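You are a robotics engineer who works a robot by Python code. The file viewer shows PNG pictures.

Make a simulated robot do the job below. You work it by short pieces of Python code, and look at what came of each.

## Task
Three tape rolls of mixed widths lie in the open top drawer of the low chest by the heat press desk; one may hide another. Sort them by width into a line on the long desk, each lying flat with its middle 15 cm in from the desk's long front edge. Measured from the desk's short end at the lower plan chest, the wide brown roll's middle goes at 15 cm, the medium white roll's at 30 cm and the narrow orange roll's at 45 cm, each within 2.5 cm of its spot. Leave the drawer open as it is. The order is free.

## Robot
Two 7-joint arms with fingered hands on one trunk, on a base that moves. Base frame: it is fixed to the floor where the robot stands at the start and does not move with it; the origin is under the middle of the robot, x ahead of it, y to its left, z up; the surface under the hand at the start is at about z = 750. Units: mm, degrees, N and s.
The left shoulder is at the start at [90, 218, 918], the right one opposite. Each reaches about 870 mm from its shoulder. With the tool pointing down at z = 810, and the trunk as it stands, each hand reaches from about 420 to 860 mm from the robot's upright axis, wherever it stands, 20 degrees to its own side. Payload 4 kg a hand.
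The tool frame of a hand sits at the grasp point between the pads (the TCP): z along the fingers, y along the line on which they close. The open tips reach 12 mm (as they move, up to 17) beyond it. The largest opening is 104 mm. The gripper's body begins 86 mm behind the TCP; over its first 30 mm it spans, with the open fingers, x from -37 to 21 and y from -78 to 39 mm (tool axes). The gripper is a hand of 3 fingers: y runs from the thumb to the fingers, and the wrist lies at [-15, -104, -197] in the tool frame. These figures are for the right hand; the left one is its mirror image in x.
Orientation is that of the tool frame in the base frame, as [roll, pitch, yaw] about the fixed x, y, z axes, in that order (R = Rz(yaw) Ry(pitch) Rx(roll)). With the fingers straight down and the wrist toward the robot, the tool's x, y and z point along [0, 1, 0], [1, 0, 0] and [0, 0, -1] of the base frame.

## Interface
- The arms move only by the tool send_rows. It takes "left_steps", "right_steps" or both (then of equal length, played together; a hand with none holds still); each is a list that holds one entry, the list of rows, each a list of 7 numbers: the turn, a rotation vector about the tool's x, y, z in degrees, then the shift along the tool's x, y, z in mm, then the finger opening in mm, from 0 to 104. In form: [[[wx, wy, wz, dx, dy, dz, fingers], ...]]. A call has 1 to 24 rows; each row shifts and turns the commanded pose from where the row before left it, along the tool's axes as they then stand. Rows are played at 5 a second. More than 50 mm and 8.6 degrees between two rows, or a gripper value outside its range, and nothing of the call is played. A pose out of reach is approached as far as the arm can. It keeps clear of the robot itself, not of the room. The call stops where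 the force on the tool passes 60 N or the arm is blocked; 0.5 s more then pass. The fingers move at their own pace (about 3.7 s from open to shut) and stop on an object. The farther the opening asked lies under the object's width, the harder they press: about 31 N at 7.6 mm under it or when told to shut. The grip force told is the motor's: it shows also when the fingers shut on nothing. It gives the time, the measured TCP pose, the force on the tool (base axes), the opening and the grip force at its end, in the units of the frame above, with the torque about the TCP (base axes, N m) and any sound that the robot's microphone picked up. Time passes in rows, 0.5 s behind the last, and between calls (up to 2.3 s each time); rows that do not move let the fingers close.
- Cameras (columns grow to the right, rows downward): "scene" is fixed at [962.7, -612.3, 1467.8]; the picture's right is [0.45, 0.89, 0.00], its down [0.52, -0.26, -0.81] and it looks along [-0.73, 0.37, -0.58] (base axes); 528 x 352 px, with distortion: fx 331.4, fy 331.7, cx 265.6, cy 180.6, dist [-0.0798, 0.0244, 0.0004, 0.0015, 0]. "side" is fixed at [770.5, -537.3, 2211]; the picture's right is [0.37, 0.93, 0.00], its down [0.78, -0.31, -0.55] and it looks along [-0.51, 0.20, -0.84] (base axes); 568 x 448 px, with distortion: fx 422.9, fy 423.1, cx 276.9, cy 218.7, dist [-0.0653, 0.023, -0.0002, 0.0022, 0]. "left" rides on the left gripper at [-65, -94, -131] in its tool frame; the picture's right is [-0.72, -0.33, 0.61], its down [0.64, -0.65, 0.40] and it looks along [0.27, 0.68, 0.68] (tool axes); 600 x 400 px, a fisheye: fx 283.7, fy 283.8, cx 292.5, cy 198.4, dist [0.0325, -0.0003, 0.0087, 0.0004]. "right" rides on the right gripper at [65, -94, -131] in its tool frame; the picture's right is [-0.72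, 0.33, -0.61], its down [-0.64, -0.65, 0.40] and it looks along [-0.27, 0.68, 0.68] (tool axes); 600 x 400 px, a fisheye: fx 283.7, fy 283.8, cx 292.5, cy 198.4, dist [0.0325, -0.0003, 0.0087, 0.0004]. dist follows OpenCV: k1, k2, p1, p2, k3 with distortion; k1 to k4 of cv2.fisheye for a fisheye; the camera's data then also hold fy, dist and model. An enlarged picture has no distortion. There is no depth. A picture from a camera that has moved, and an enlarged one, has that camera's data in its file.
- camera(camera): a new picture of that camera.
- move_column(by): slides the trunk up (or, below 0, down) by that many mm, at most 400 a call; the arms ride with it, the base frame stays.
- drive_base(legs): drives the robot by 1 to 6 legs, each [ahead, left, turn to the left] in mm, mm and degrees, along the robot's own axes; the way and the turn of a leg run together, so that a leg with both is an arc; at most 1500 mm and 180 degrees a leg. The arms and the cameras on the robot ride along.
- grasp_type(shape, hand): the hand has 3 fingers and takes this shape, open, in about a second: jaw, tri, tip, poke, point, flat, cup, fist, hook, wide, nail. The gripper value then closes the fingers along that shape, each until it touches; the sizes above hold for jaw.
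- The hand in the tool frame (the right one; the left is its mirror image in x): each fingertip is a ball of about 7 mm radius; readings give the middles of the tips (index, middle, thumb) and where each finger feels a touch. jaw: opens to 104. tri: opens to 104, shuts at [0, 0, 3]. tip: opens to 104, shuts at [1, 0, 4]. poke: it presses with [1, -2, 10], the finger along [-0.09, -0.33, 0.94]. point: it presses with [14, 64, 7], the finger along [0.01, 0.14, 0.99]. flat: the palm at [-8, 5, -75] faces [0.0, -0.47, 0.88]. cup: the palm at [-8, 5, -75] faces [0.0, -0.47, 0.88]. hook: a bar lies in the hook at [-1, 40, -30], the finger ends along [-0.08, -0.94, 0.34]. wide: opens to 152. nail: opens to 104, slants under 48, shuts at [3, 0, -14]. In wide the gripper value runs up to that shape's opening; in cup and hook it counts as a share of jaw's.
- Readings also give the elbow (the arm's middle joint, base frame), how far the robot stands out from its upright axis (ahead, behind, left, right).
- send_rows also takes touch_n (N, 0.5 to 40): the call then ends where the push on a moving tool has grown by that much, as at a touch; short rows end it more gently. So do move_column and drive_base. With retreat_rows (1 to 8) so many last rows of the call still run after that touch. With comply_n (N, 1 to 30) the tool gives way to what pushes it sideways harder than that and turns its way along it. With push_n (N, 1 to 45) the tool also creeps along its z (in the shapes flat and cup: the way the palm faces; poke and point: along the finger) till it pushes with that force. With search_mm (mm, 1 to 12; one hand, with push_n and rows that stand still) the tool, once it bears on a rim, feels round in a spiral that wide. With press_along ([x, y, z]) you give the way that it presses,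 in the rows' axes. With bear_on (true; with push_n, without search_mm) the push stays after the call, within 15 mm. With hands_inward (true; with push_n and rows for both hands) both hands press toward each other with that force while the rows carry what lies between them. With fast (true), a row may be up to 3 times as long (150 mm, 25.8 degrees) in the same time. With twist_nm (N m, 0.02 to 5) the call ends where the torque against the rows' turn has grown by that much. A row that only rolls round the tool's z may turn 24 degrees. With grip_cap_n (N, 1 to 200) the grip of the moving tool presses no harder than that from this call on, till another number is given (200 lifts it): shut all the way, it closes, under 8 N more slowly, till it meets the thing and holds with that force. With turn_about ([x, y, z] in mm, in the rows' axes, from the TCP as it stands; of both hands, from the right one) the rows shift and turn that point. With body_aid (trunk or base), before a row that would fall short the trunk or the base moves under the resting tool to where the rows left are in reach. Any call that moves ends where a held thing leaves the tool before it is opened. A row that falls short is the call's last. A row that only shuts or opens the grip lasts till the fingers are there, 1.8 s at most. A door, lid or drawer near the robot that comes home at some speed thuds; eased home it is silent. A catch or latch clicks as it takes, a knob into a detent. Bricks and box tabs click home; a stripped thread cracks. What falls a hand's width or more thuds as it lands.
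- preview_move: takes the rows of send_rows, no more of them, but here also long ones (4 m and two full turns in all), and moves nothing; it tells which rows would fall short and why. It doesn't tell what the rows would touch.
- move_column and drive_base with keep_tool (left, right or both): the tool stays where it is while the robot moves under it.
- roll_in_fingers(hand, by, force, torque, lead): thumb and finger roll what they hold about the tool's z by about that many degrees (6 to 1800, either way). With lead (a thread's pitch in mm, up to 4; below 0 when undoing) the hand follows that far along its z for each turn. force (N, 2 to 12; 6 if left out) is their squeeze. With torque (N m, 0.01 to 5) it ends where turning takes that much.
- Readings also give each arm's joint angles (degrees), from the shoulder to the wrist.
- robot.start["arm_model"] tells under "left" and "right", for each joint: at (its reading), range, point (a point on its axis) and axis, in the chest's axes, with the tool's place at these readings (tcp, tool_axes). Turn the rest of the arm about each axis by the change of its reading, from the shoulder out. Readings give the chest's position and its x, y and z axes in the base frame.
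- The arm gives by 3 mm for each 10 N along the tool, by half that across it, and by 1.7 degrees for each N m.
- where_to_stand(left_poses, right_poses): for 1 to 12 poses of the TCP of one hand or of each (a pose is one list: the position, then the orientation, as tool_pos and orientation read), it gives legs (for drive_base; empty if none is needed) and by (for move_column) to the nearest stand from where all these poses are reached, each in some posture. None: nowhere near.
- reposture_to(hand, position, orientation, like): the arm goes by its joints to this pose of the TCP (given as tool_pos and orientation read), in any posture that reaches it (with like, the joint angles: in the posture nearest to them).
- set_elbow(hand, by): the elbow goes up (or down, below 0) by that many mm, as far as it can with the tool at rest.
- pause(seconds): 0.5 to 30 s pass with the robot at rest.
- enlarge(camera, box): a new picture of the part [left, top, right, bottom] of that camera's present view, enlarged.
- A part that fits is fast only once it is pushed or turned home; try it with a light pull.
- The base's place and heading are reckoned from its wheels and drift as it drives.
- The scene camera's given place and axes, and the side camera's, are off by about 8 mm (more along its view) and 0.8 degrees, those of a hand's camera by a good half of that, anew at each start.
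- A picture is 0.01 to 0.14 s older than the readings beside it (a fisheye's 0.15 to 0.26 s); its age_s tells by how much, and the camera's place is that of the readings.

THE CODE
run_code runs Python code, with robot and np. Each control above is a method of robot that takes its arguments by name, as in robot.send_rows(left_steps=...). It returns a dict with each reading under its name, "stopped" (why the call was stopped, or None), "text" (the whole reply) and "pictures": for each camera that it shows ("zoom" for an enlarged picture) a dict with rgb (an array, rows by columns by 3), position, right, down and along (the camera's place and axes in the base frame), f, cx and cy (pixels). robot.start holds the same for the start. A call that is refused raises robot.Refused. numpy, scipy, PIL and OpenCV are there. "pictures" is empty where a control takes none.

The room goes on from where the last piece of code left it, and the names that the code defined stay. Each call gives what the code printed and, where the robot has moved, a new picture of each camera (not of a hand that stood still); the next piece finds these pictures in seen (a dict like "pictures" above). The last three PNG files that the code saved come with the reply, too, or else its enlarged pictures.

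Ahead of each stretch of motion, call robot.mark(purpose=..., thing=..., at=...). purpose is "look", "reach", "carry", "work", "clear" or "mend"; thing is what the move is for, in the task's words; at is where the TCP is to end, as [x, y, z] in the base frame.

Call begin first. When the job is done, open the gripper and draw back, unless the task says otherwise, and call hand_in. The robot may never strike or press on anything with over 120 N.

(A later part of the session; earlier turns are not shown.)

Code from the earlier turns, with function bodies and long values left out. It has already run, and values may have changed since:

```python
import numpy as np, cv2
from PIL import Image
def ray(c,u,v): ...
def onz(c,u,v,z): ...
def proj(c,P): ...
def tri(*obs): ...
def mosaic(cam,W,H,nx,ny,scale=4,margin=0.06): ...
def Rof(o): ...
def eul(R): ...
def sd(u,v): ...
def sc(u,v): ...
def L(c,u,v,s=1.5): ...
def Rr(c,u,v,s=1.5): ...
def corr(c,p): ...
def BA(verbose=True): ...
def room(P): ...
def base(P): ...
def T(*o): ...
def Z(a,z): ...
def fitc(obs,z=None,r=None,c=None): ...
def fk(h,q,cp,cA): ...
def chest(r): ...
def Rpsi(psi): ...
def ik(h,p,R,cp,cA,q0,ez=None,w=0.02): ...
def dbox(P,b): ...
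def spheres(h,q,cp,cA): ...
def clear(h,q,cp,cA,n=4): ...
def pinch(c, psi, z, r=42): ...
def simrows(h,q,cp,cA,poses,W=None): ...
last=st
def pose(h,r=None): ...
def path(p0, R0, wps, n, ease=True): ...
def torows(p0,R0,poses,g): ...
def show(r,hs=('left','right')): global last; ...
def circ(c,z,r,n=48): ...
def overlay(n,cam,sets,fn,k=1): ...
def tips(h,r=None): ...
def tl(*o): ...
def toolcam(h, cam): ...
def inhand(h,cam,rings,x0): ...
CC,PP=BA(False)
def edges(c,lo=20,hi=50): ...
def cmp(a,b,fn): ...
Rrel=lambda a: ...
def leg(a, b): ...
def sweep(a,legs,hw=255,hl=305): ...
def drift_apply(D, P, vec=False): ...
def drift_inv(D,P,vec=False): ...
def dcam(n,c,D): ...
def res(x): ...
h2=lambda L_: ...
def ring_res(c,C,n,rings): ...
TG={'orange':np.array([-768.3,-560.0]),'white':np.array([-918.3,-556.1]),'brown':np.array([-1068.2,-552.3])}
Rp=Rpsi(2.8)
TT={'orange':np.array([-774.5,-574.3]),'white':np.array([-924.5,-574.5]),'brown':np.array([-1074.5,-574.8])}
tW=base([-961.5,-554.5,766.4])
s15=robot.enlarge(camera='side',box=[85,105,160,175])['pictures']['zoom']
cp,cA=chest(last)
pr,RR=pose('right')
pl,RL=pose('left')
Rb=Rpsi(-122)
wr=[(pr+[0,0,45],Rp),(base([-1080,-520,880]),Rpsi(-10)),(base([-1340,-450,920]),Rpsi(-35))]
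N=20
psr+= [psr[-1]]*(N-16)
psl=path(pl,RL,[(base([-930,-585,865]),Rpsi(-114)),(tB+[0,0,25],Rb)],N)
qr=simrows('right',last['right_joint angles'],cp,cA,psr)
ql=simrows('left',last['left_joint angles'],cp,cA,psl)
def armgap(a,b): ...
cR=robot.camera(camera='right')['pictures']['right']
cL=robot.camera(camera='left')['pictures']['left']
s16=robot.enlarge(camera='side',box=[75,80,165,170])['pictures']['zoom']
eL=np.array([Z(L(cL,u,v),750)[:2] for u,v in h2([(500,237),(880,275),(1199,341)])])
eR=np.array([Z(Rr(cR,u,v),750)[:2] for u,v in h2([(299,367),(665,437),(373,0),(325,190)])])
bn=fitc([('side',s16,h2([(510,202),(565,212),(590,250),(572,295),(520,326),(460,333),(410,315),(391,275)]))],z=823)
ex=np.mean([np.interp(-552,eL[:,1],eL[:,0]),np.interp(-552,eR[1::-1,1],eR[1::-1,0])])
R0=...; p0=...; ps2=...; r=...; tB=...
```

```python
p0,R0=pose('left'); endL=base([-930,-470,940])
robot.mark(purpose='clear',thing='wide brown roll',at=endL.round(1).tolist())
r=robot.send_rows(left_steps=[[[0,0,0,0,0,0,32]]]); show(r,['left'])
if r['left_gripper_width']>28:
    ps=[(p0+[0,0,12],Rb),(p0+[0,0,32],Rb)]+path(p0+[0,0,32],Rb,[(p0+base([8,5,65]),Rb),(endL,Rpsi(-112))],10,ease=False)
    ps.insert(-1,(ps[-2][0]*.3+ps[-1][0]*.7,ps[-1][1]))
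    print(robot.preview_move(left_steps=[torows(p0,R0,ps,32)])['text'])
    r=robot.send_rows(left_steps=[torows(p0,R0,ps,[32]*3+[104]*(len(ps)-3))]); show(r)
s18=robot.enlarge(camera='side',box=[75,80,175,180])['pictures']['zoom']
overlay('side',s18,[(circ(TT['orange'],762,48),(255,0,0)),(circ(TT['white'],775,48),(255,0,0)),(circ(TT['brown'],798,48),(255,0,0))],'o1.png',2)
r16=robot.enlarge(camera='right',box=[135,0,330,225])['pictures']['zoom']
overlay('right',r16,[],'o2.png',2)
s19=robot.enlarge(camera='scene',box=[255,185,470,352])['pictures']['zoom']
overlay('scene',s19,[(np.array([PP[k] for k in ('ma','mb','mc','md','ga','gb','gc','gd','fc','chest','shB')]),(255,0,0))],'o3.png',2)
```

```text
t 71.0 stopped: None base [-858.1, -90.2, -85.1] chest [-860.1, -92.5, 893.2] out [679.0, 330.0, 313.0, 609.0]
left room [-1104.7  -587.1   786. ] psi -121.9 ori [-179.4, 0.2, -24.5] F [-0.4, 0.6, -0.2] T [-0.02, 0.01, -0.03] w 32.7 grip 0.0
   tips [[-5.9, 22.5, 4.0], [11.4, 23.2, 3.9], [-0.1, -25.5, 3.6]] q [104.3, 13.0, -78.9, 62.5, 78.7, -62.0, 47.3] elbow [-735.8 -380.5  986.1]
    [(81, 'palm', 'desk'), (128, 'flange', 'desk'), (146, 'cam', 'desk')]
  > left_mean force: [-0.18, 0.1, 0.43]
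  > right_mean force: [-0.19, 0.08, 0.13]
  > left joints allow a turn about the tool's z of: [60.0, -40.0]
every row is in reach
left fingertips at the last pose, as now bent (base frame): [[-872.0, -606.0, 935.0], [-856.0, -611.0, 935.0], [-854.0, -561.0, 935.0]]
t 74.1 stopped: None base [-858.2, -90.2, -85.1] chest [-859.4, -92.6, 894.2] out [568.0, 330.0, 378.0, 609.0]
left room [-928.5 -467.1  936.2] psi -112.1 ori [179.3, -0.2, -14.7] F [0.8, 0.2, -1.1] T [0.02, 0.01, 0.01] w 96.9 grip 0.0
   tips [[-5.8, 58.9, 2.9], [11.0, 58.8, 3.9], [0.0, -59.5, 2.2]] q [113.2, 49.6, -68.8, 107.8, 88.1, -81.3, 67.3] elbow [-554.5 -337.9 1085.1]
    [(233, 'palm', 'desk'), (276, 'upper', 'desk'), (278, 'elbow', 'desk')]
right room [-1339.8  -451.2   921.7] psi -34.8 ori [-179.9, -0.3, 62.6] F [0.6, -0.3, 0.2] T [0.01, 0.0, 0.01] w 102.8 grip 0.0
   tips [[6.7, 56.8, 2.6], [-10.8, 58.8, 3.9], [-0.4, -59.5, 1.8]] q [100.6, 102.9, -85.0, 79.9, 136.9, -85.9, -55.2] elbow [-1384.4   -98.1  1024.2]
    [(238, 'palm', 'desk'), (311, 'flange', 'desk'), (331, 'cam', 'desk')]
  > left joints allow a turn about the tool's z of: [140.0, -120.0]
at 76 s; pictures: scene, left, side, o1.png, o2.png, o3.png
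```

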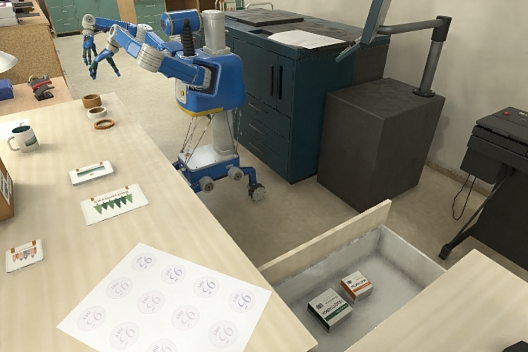

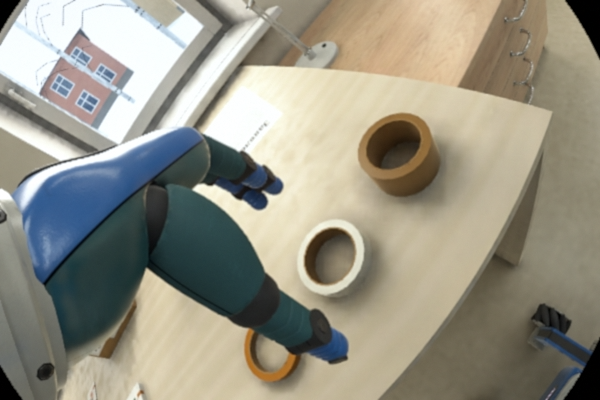

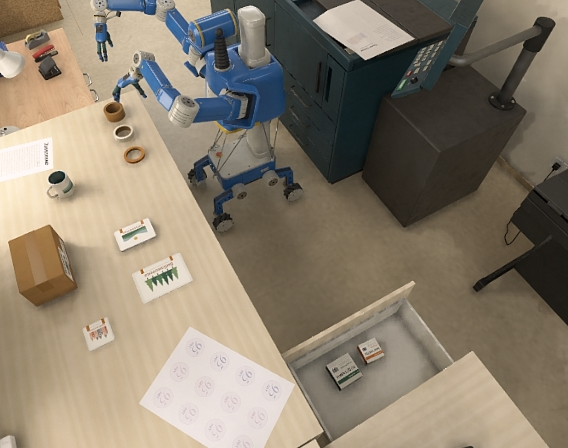

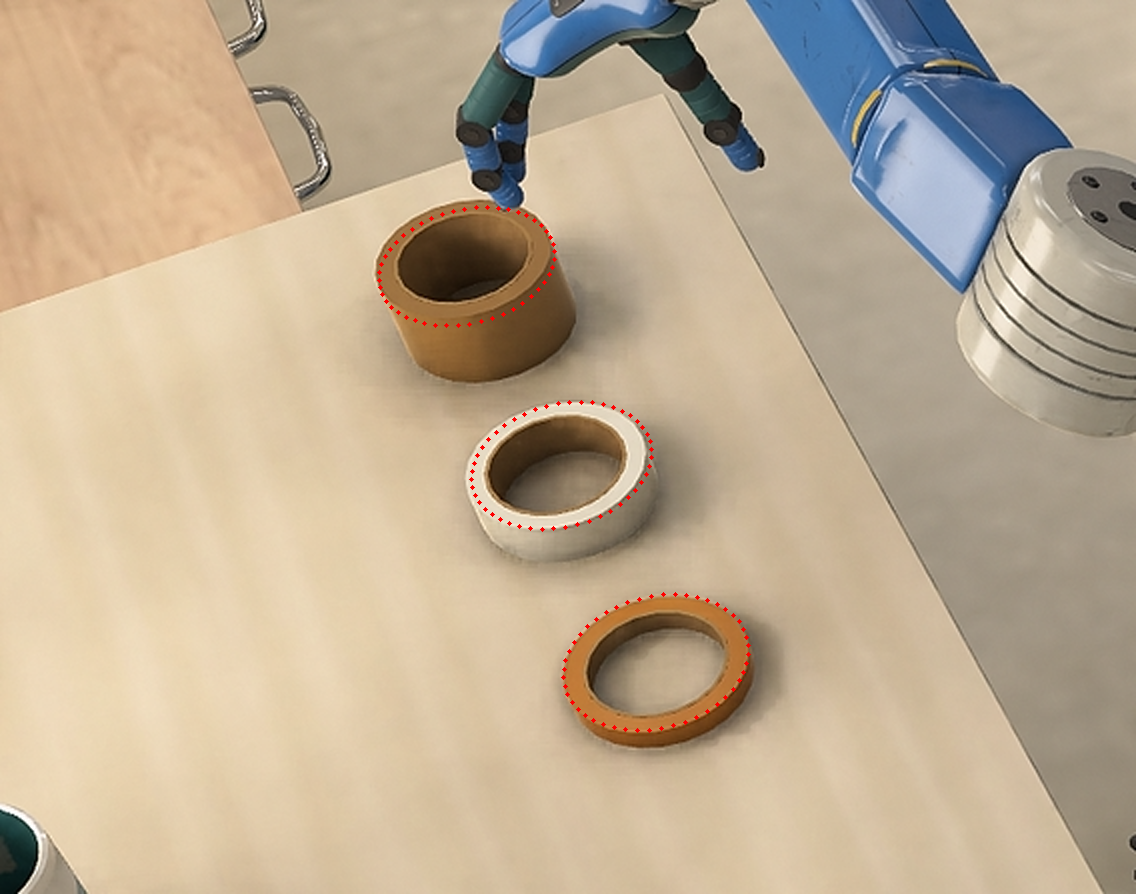

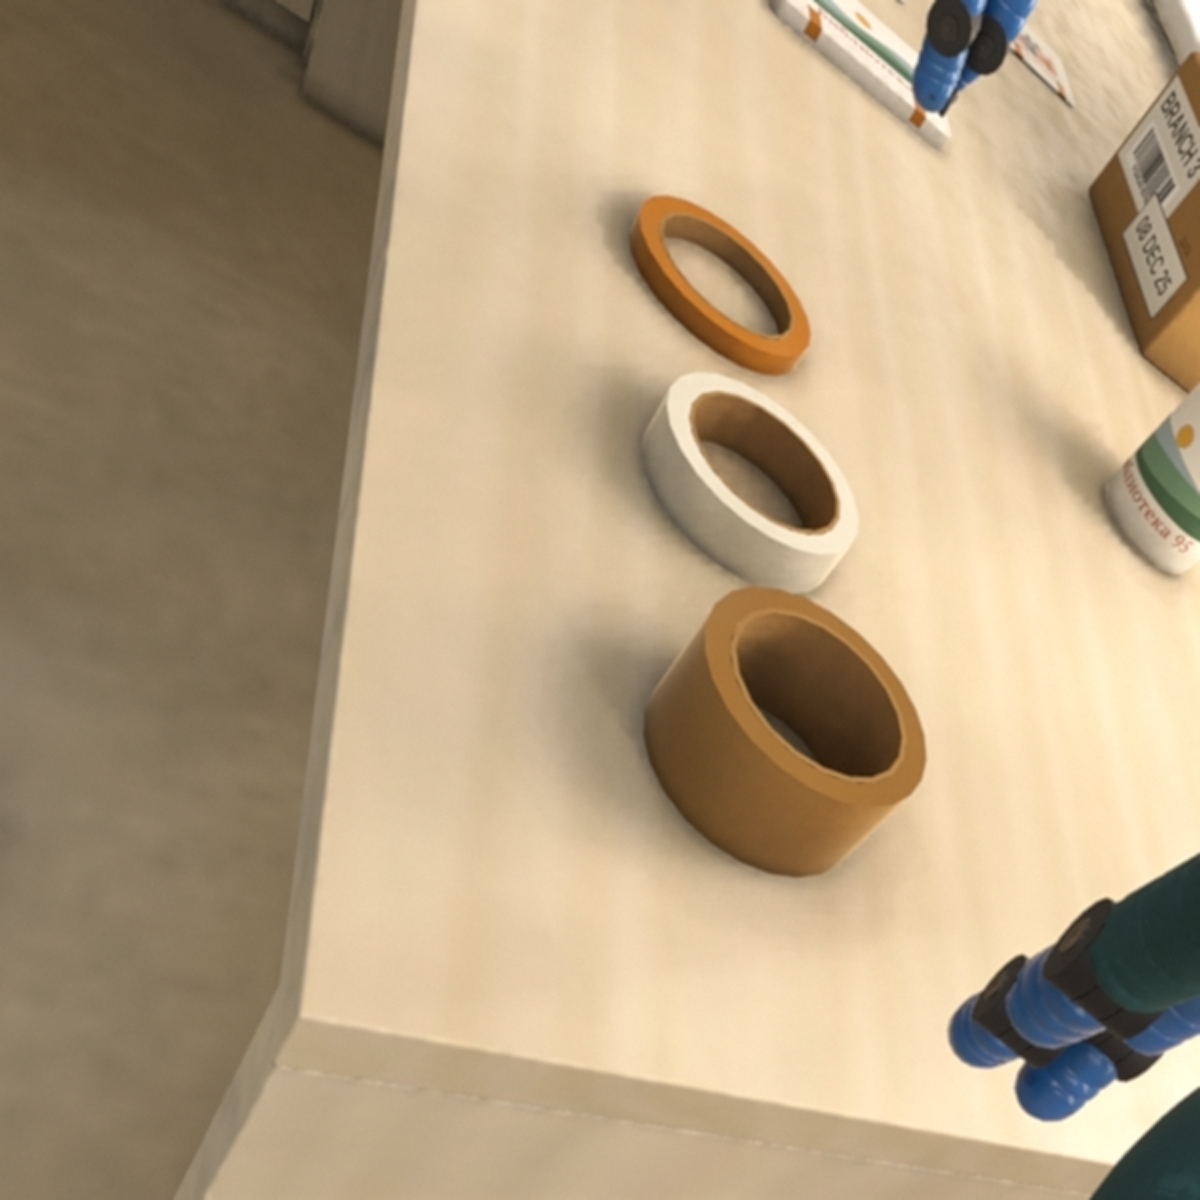

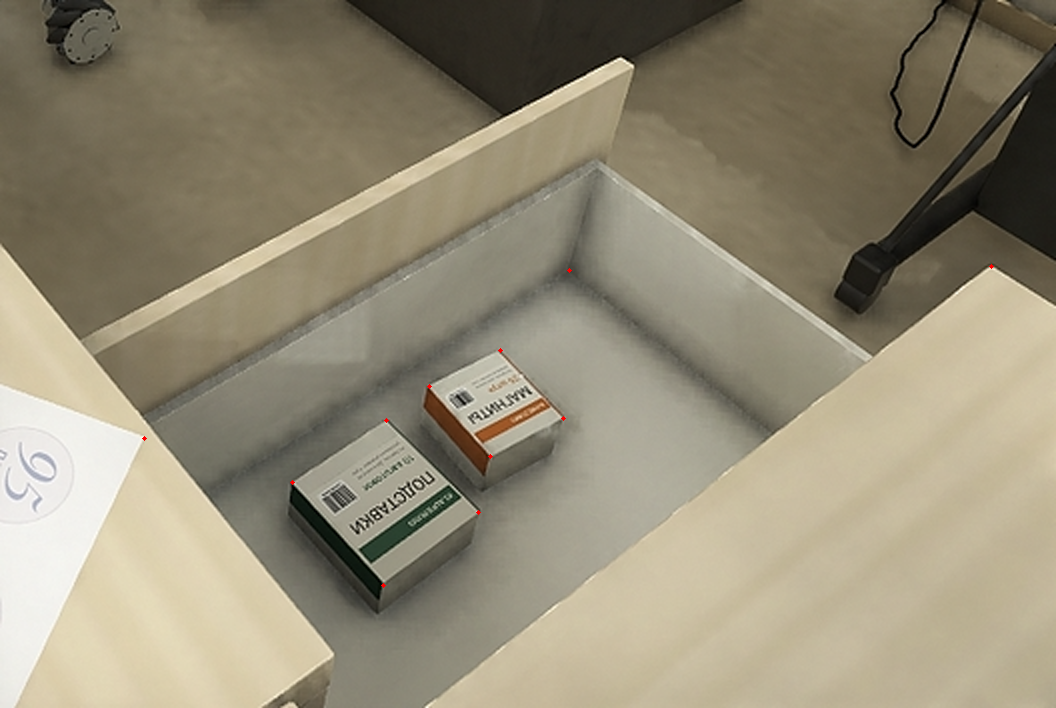

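```python
g=lambda u,v:Z(Rr(r16,u/2-.25,v/2-.25),750)[:2]
c0=g(301,1016); ef=g(417,0)-c0; ee=g(1105,1163)-c0; ef/=np.linalg.norm(ef); ee/=np.linalg.norm(ee); print('corner angle',np.degrees(np.arccos(ef@ee)))
for nm,z,pp in(('brown',798,[(755,588),(715,608),(705,650),(730,720),(790,780),(860,805),(910,792),(925,750),(895,678),(820,608)]),
               ('white',775,[(700,373),(670,388),(668,425),(700,478),(760,530),(820,554),(852,542),(856,505),(820,445),(760,393)]),
               ('orange',762,[(662,197),(640,212),(650,255),(690,305),(745,347),(790,358),(809,335),(790,287),(745,238),(700,207)])):
    c,_,rad,e=fitc([('right',r16,h2(pp))],z=z); print(nm,'from end %.0f, from front %.0f'%((c-c0)@ef,(c-c0)@ee),rad,e)
```

```text
corner angle 90.03279036126256
brown from end 143, from front 148 47.5 0.72
white from end 298, from front 151 47.6 0.57
orange from end 447, from front 148 48.0 0.57
at 76 s; pictures: none, as the robot has not moved
```

Request:
hand_in()

```text
Handed in.
```

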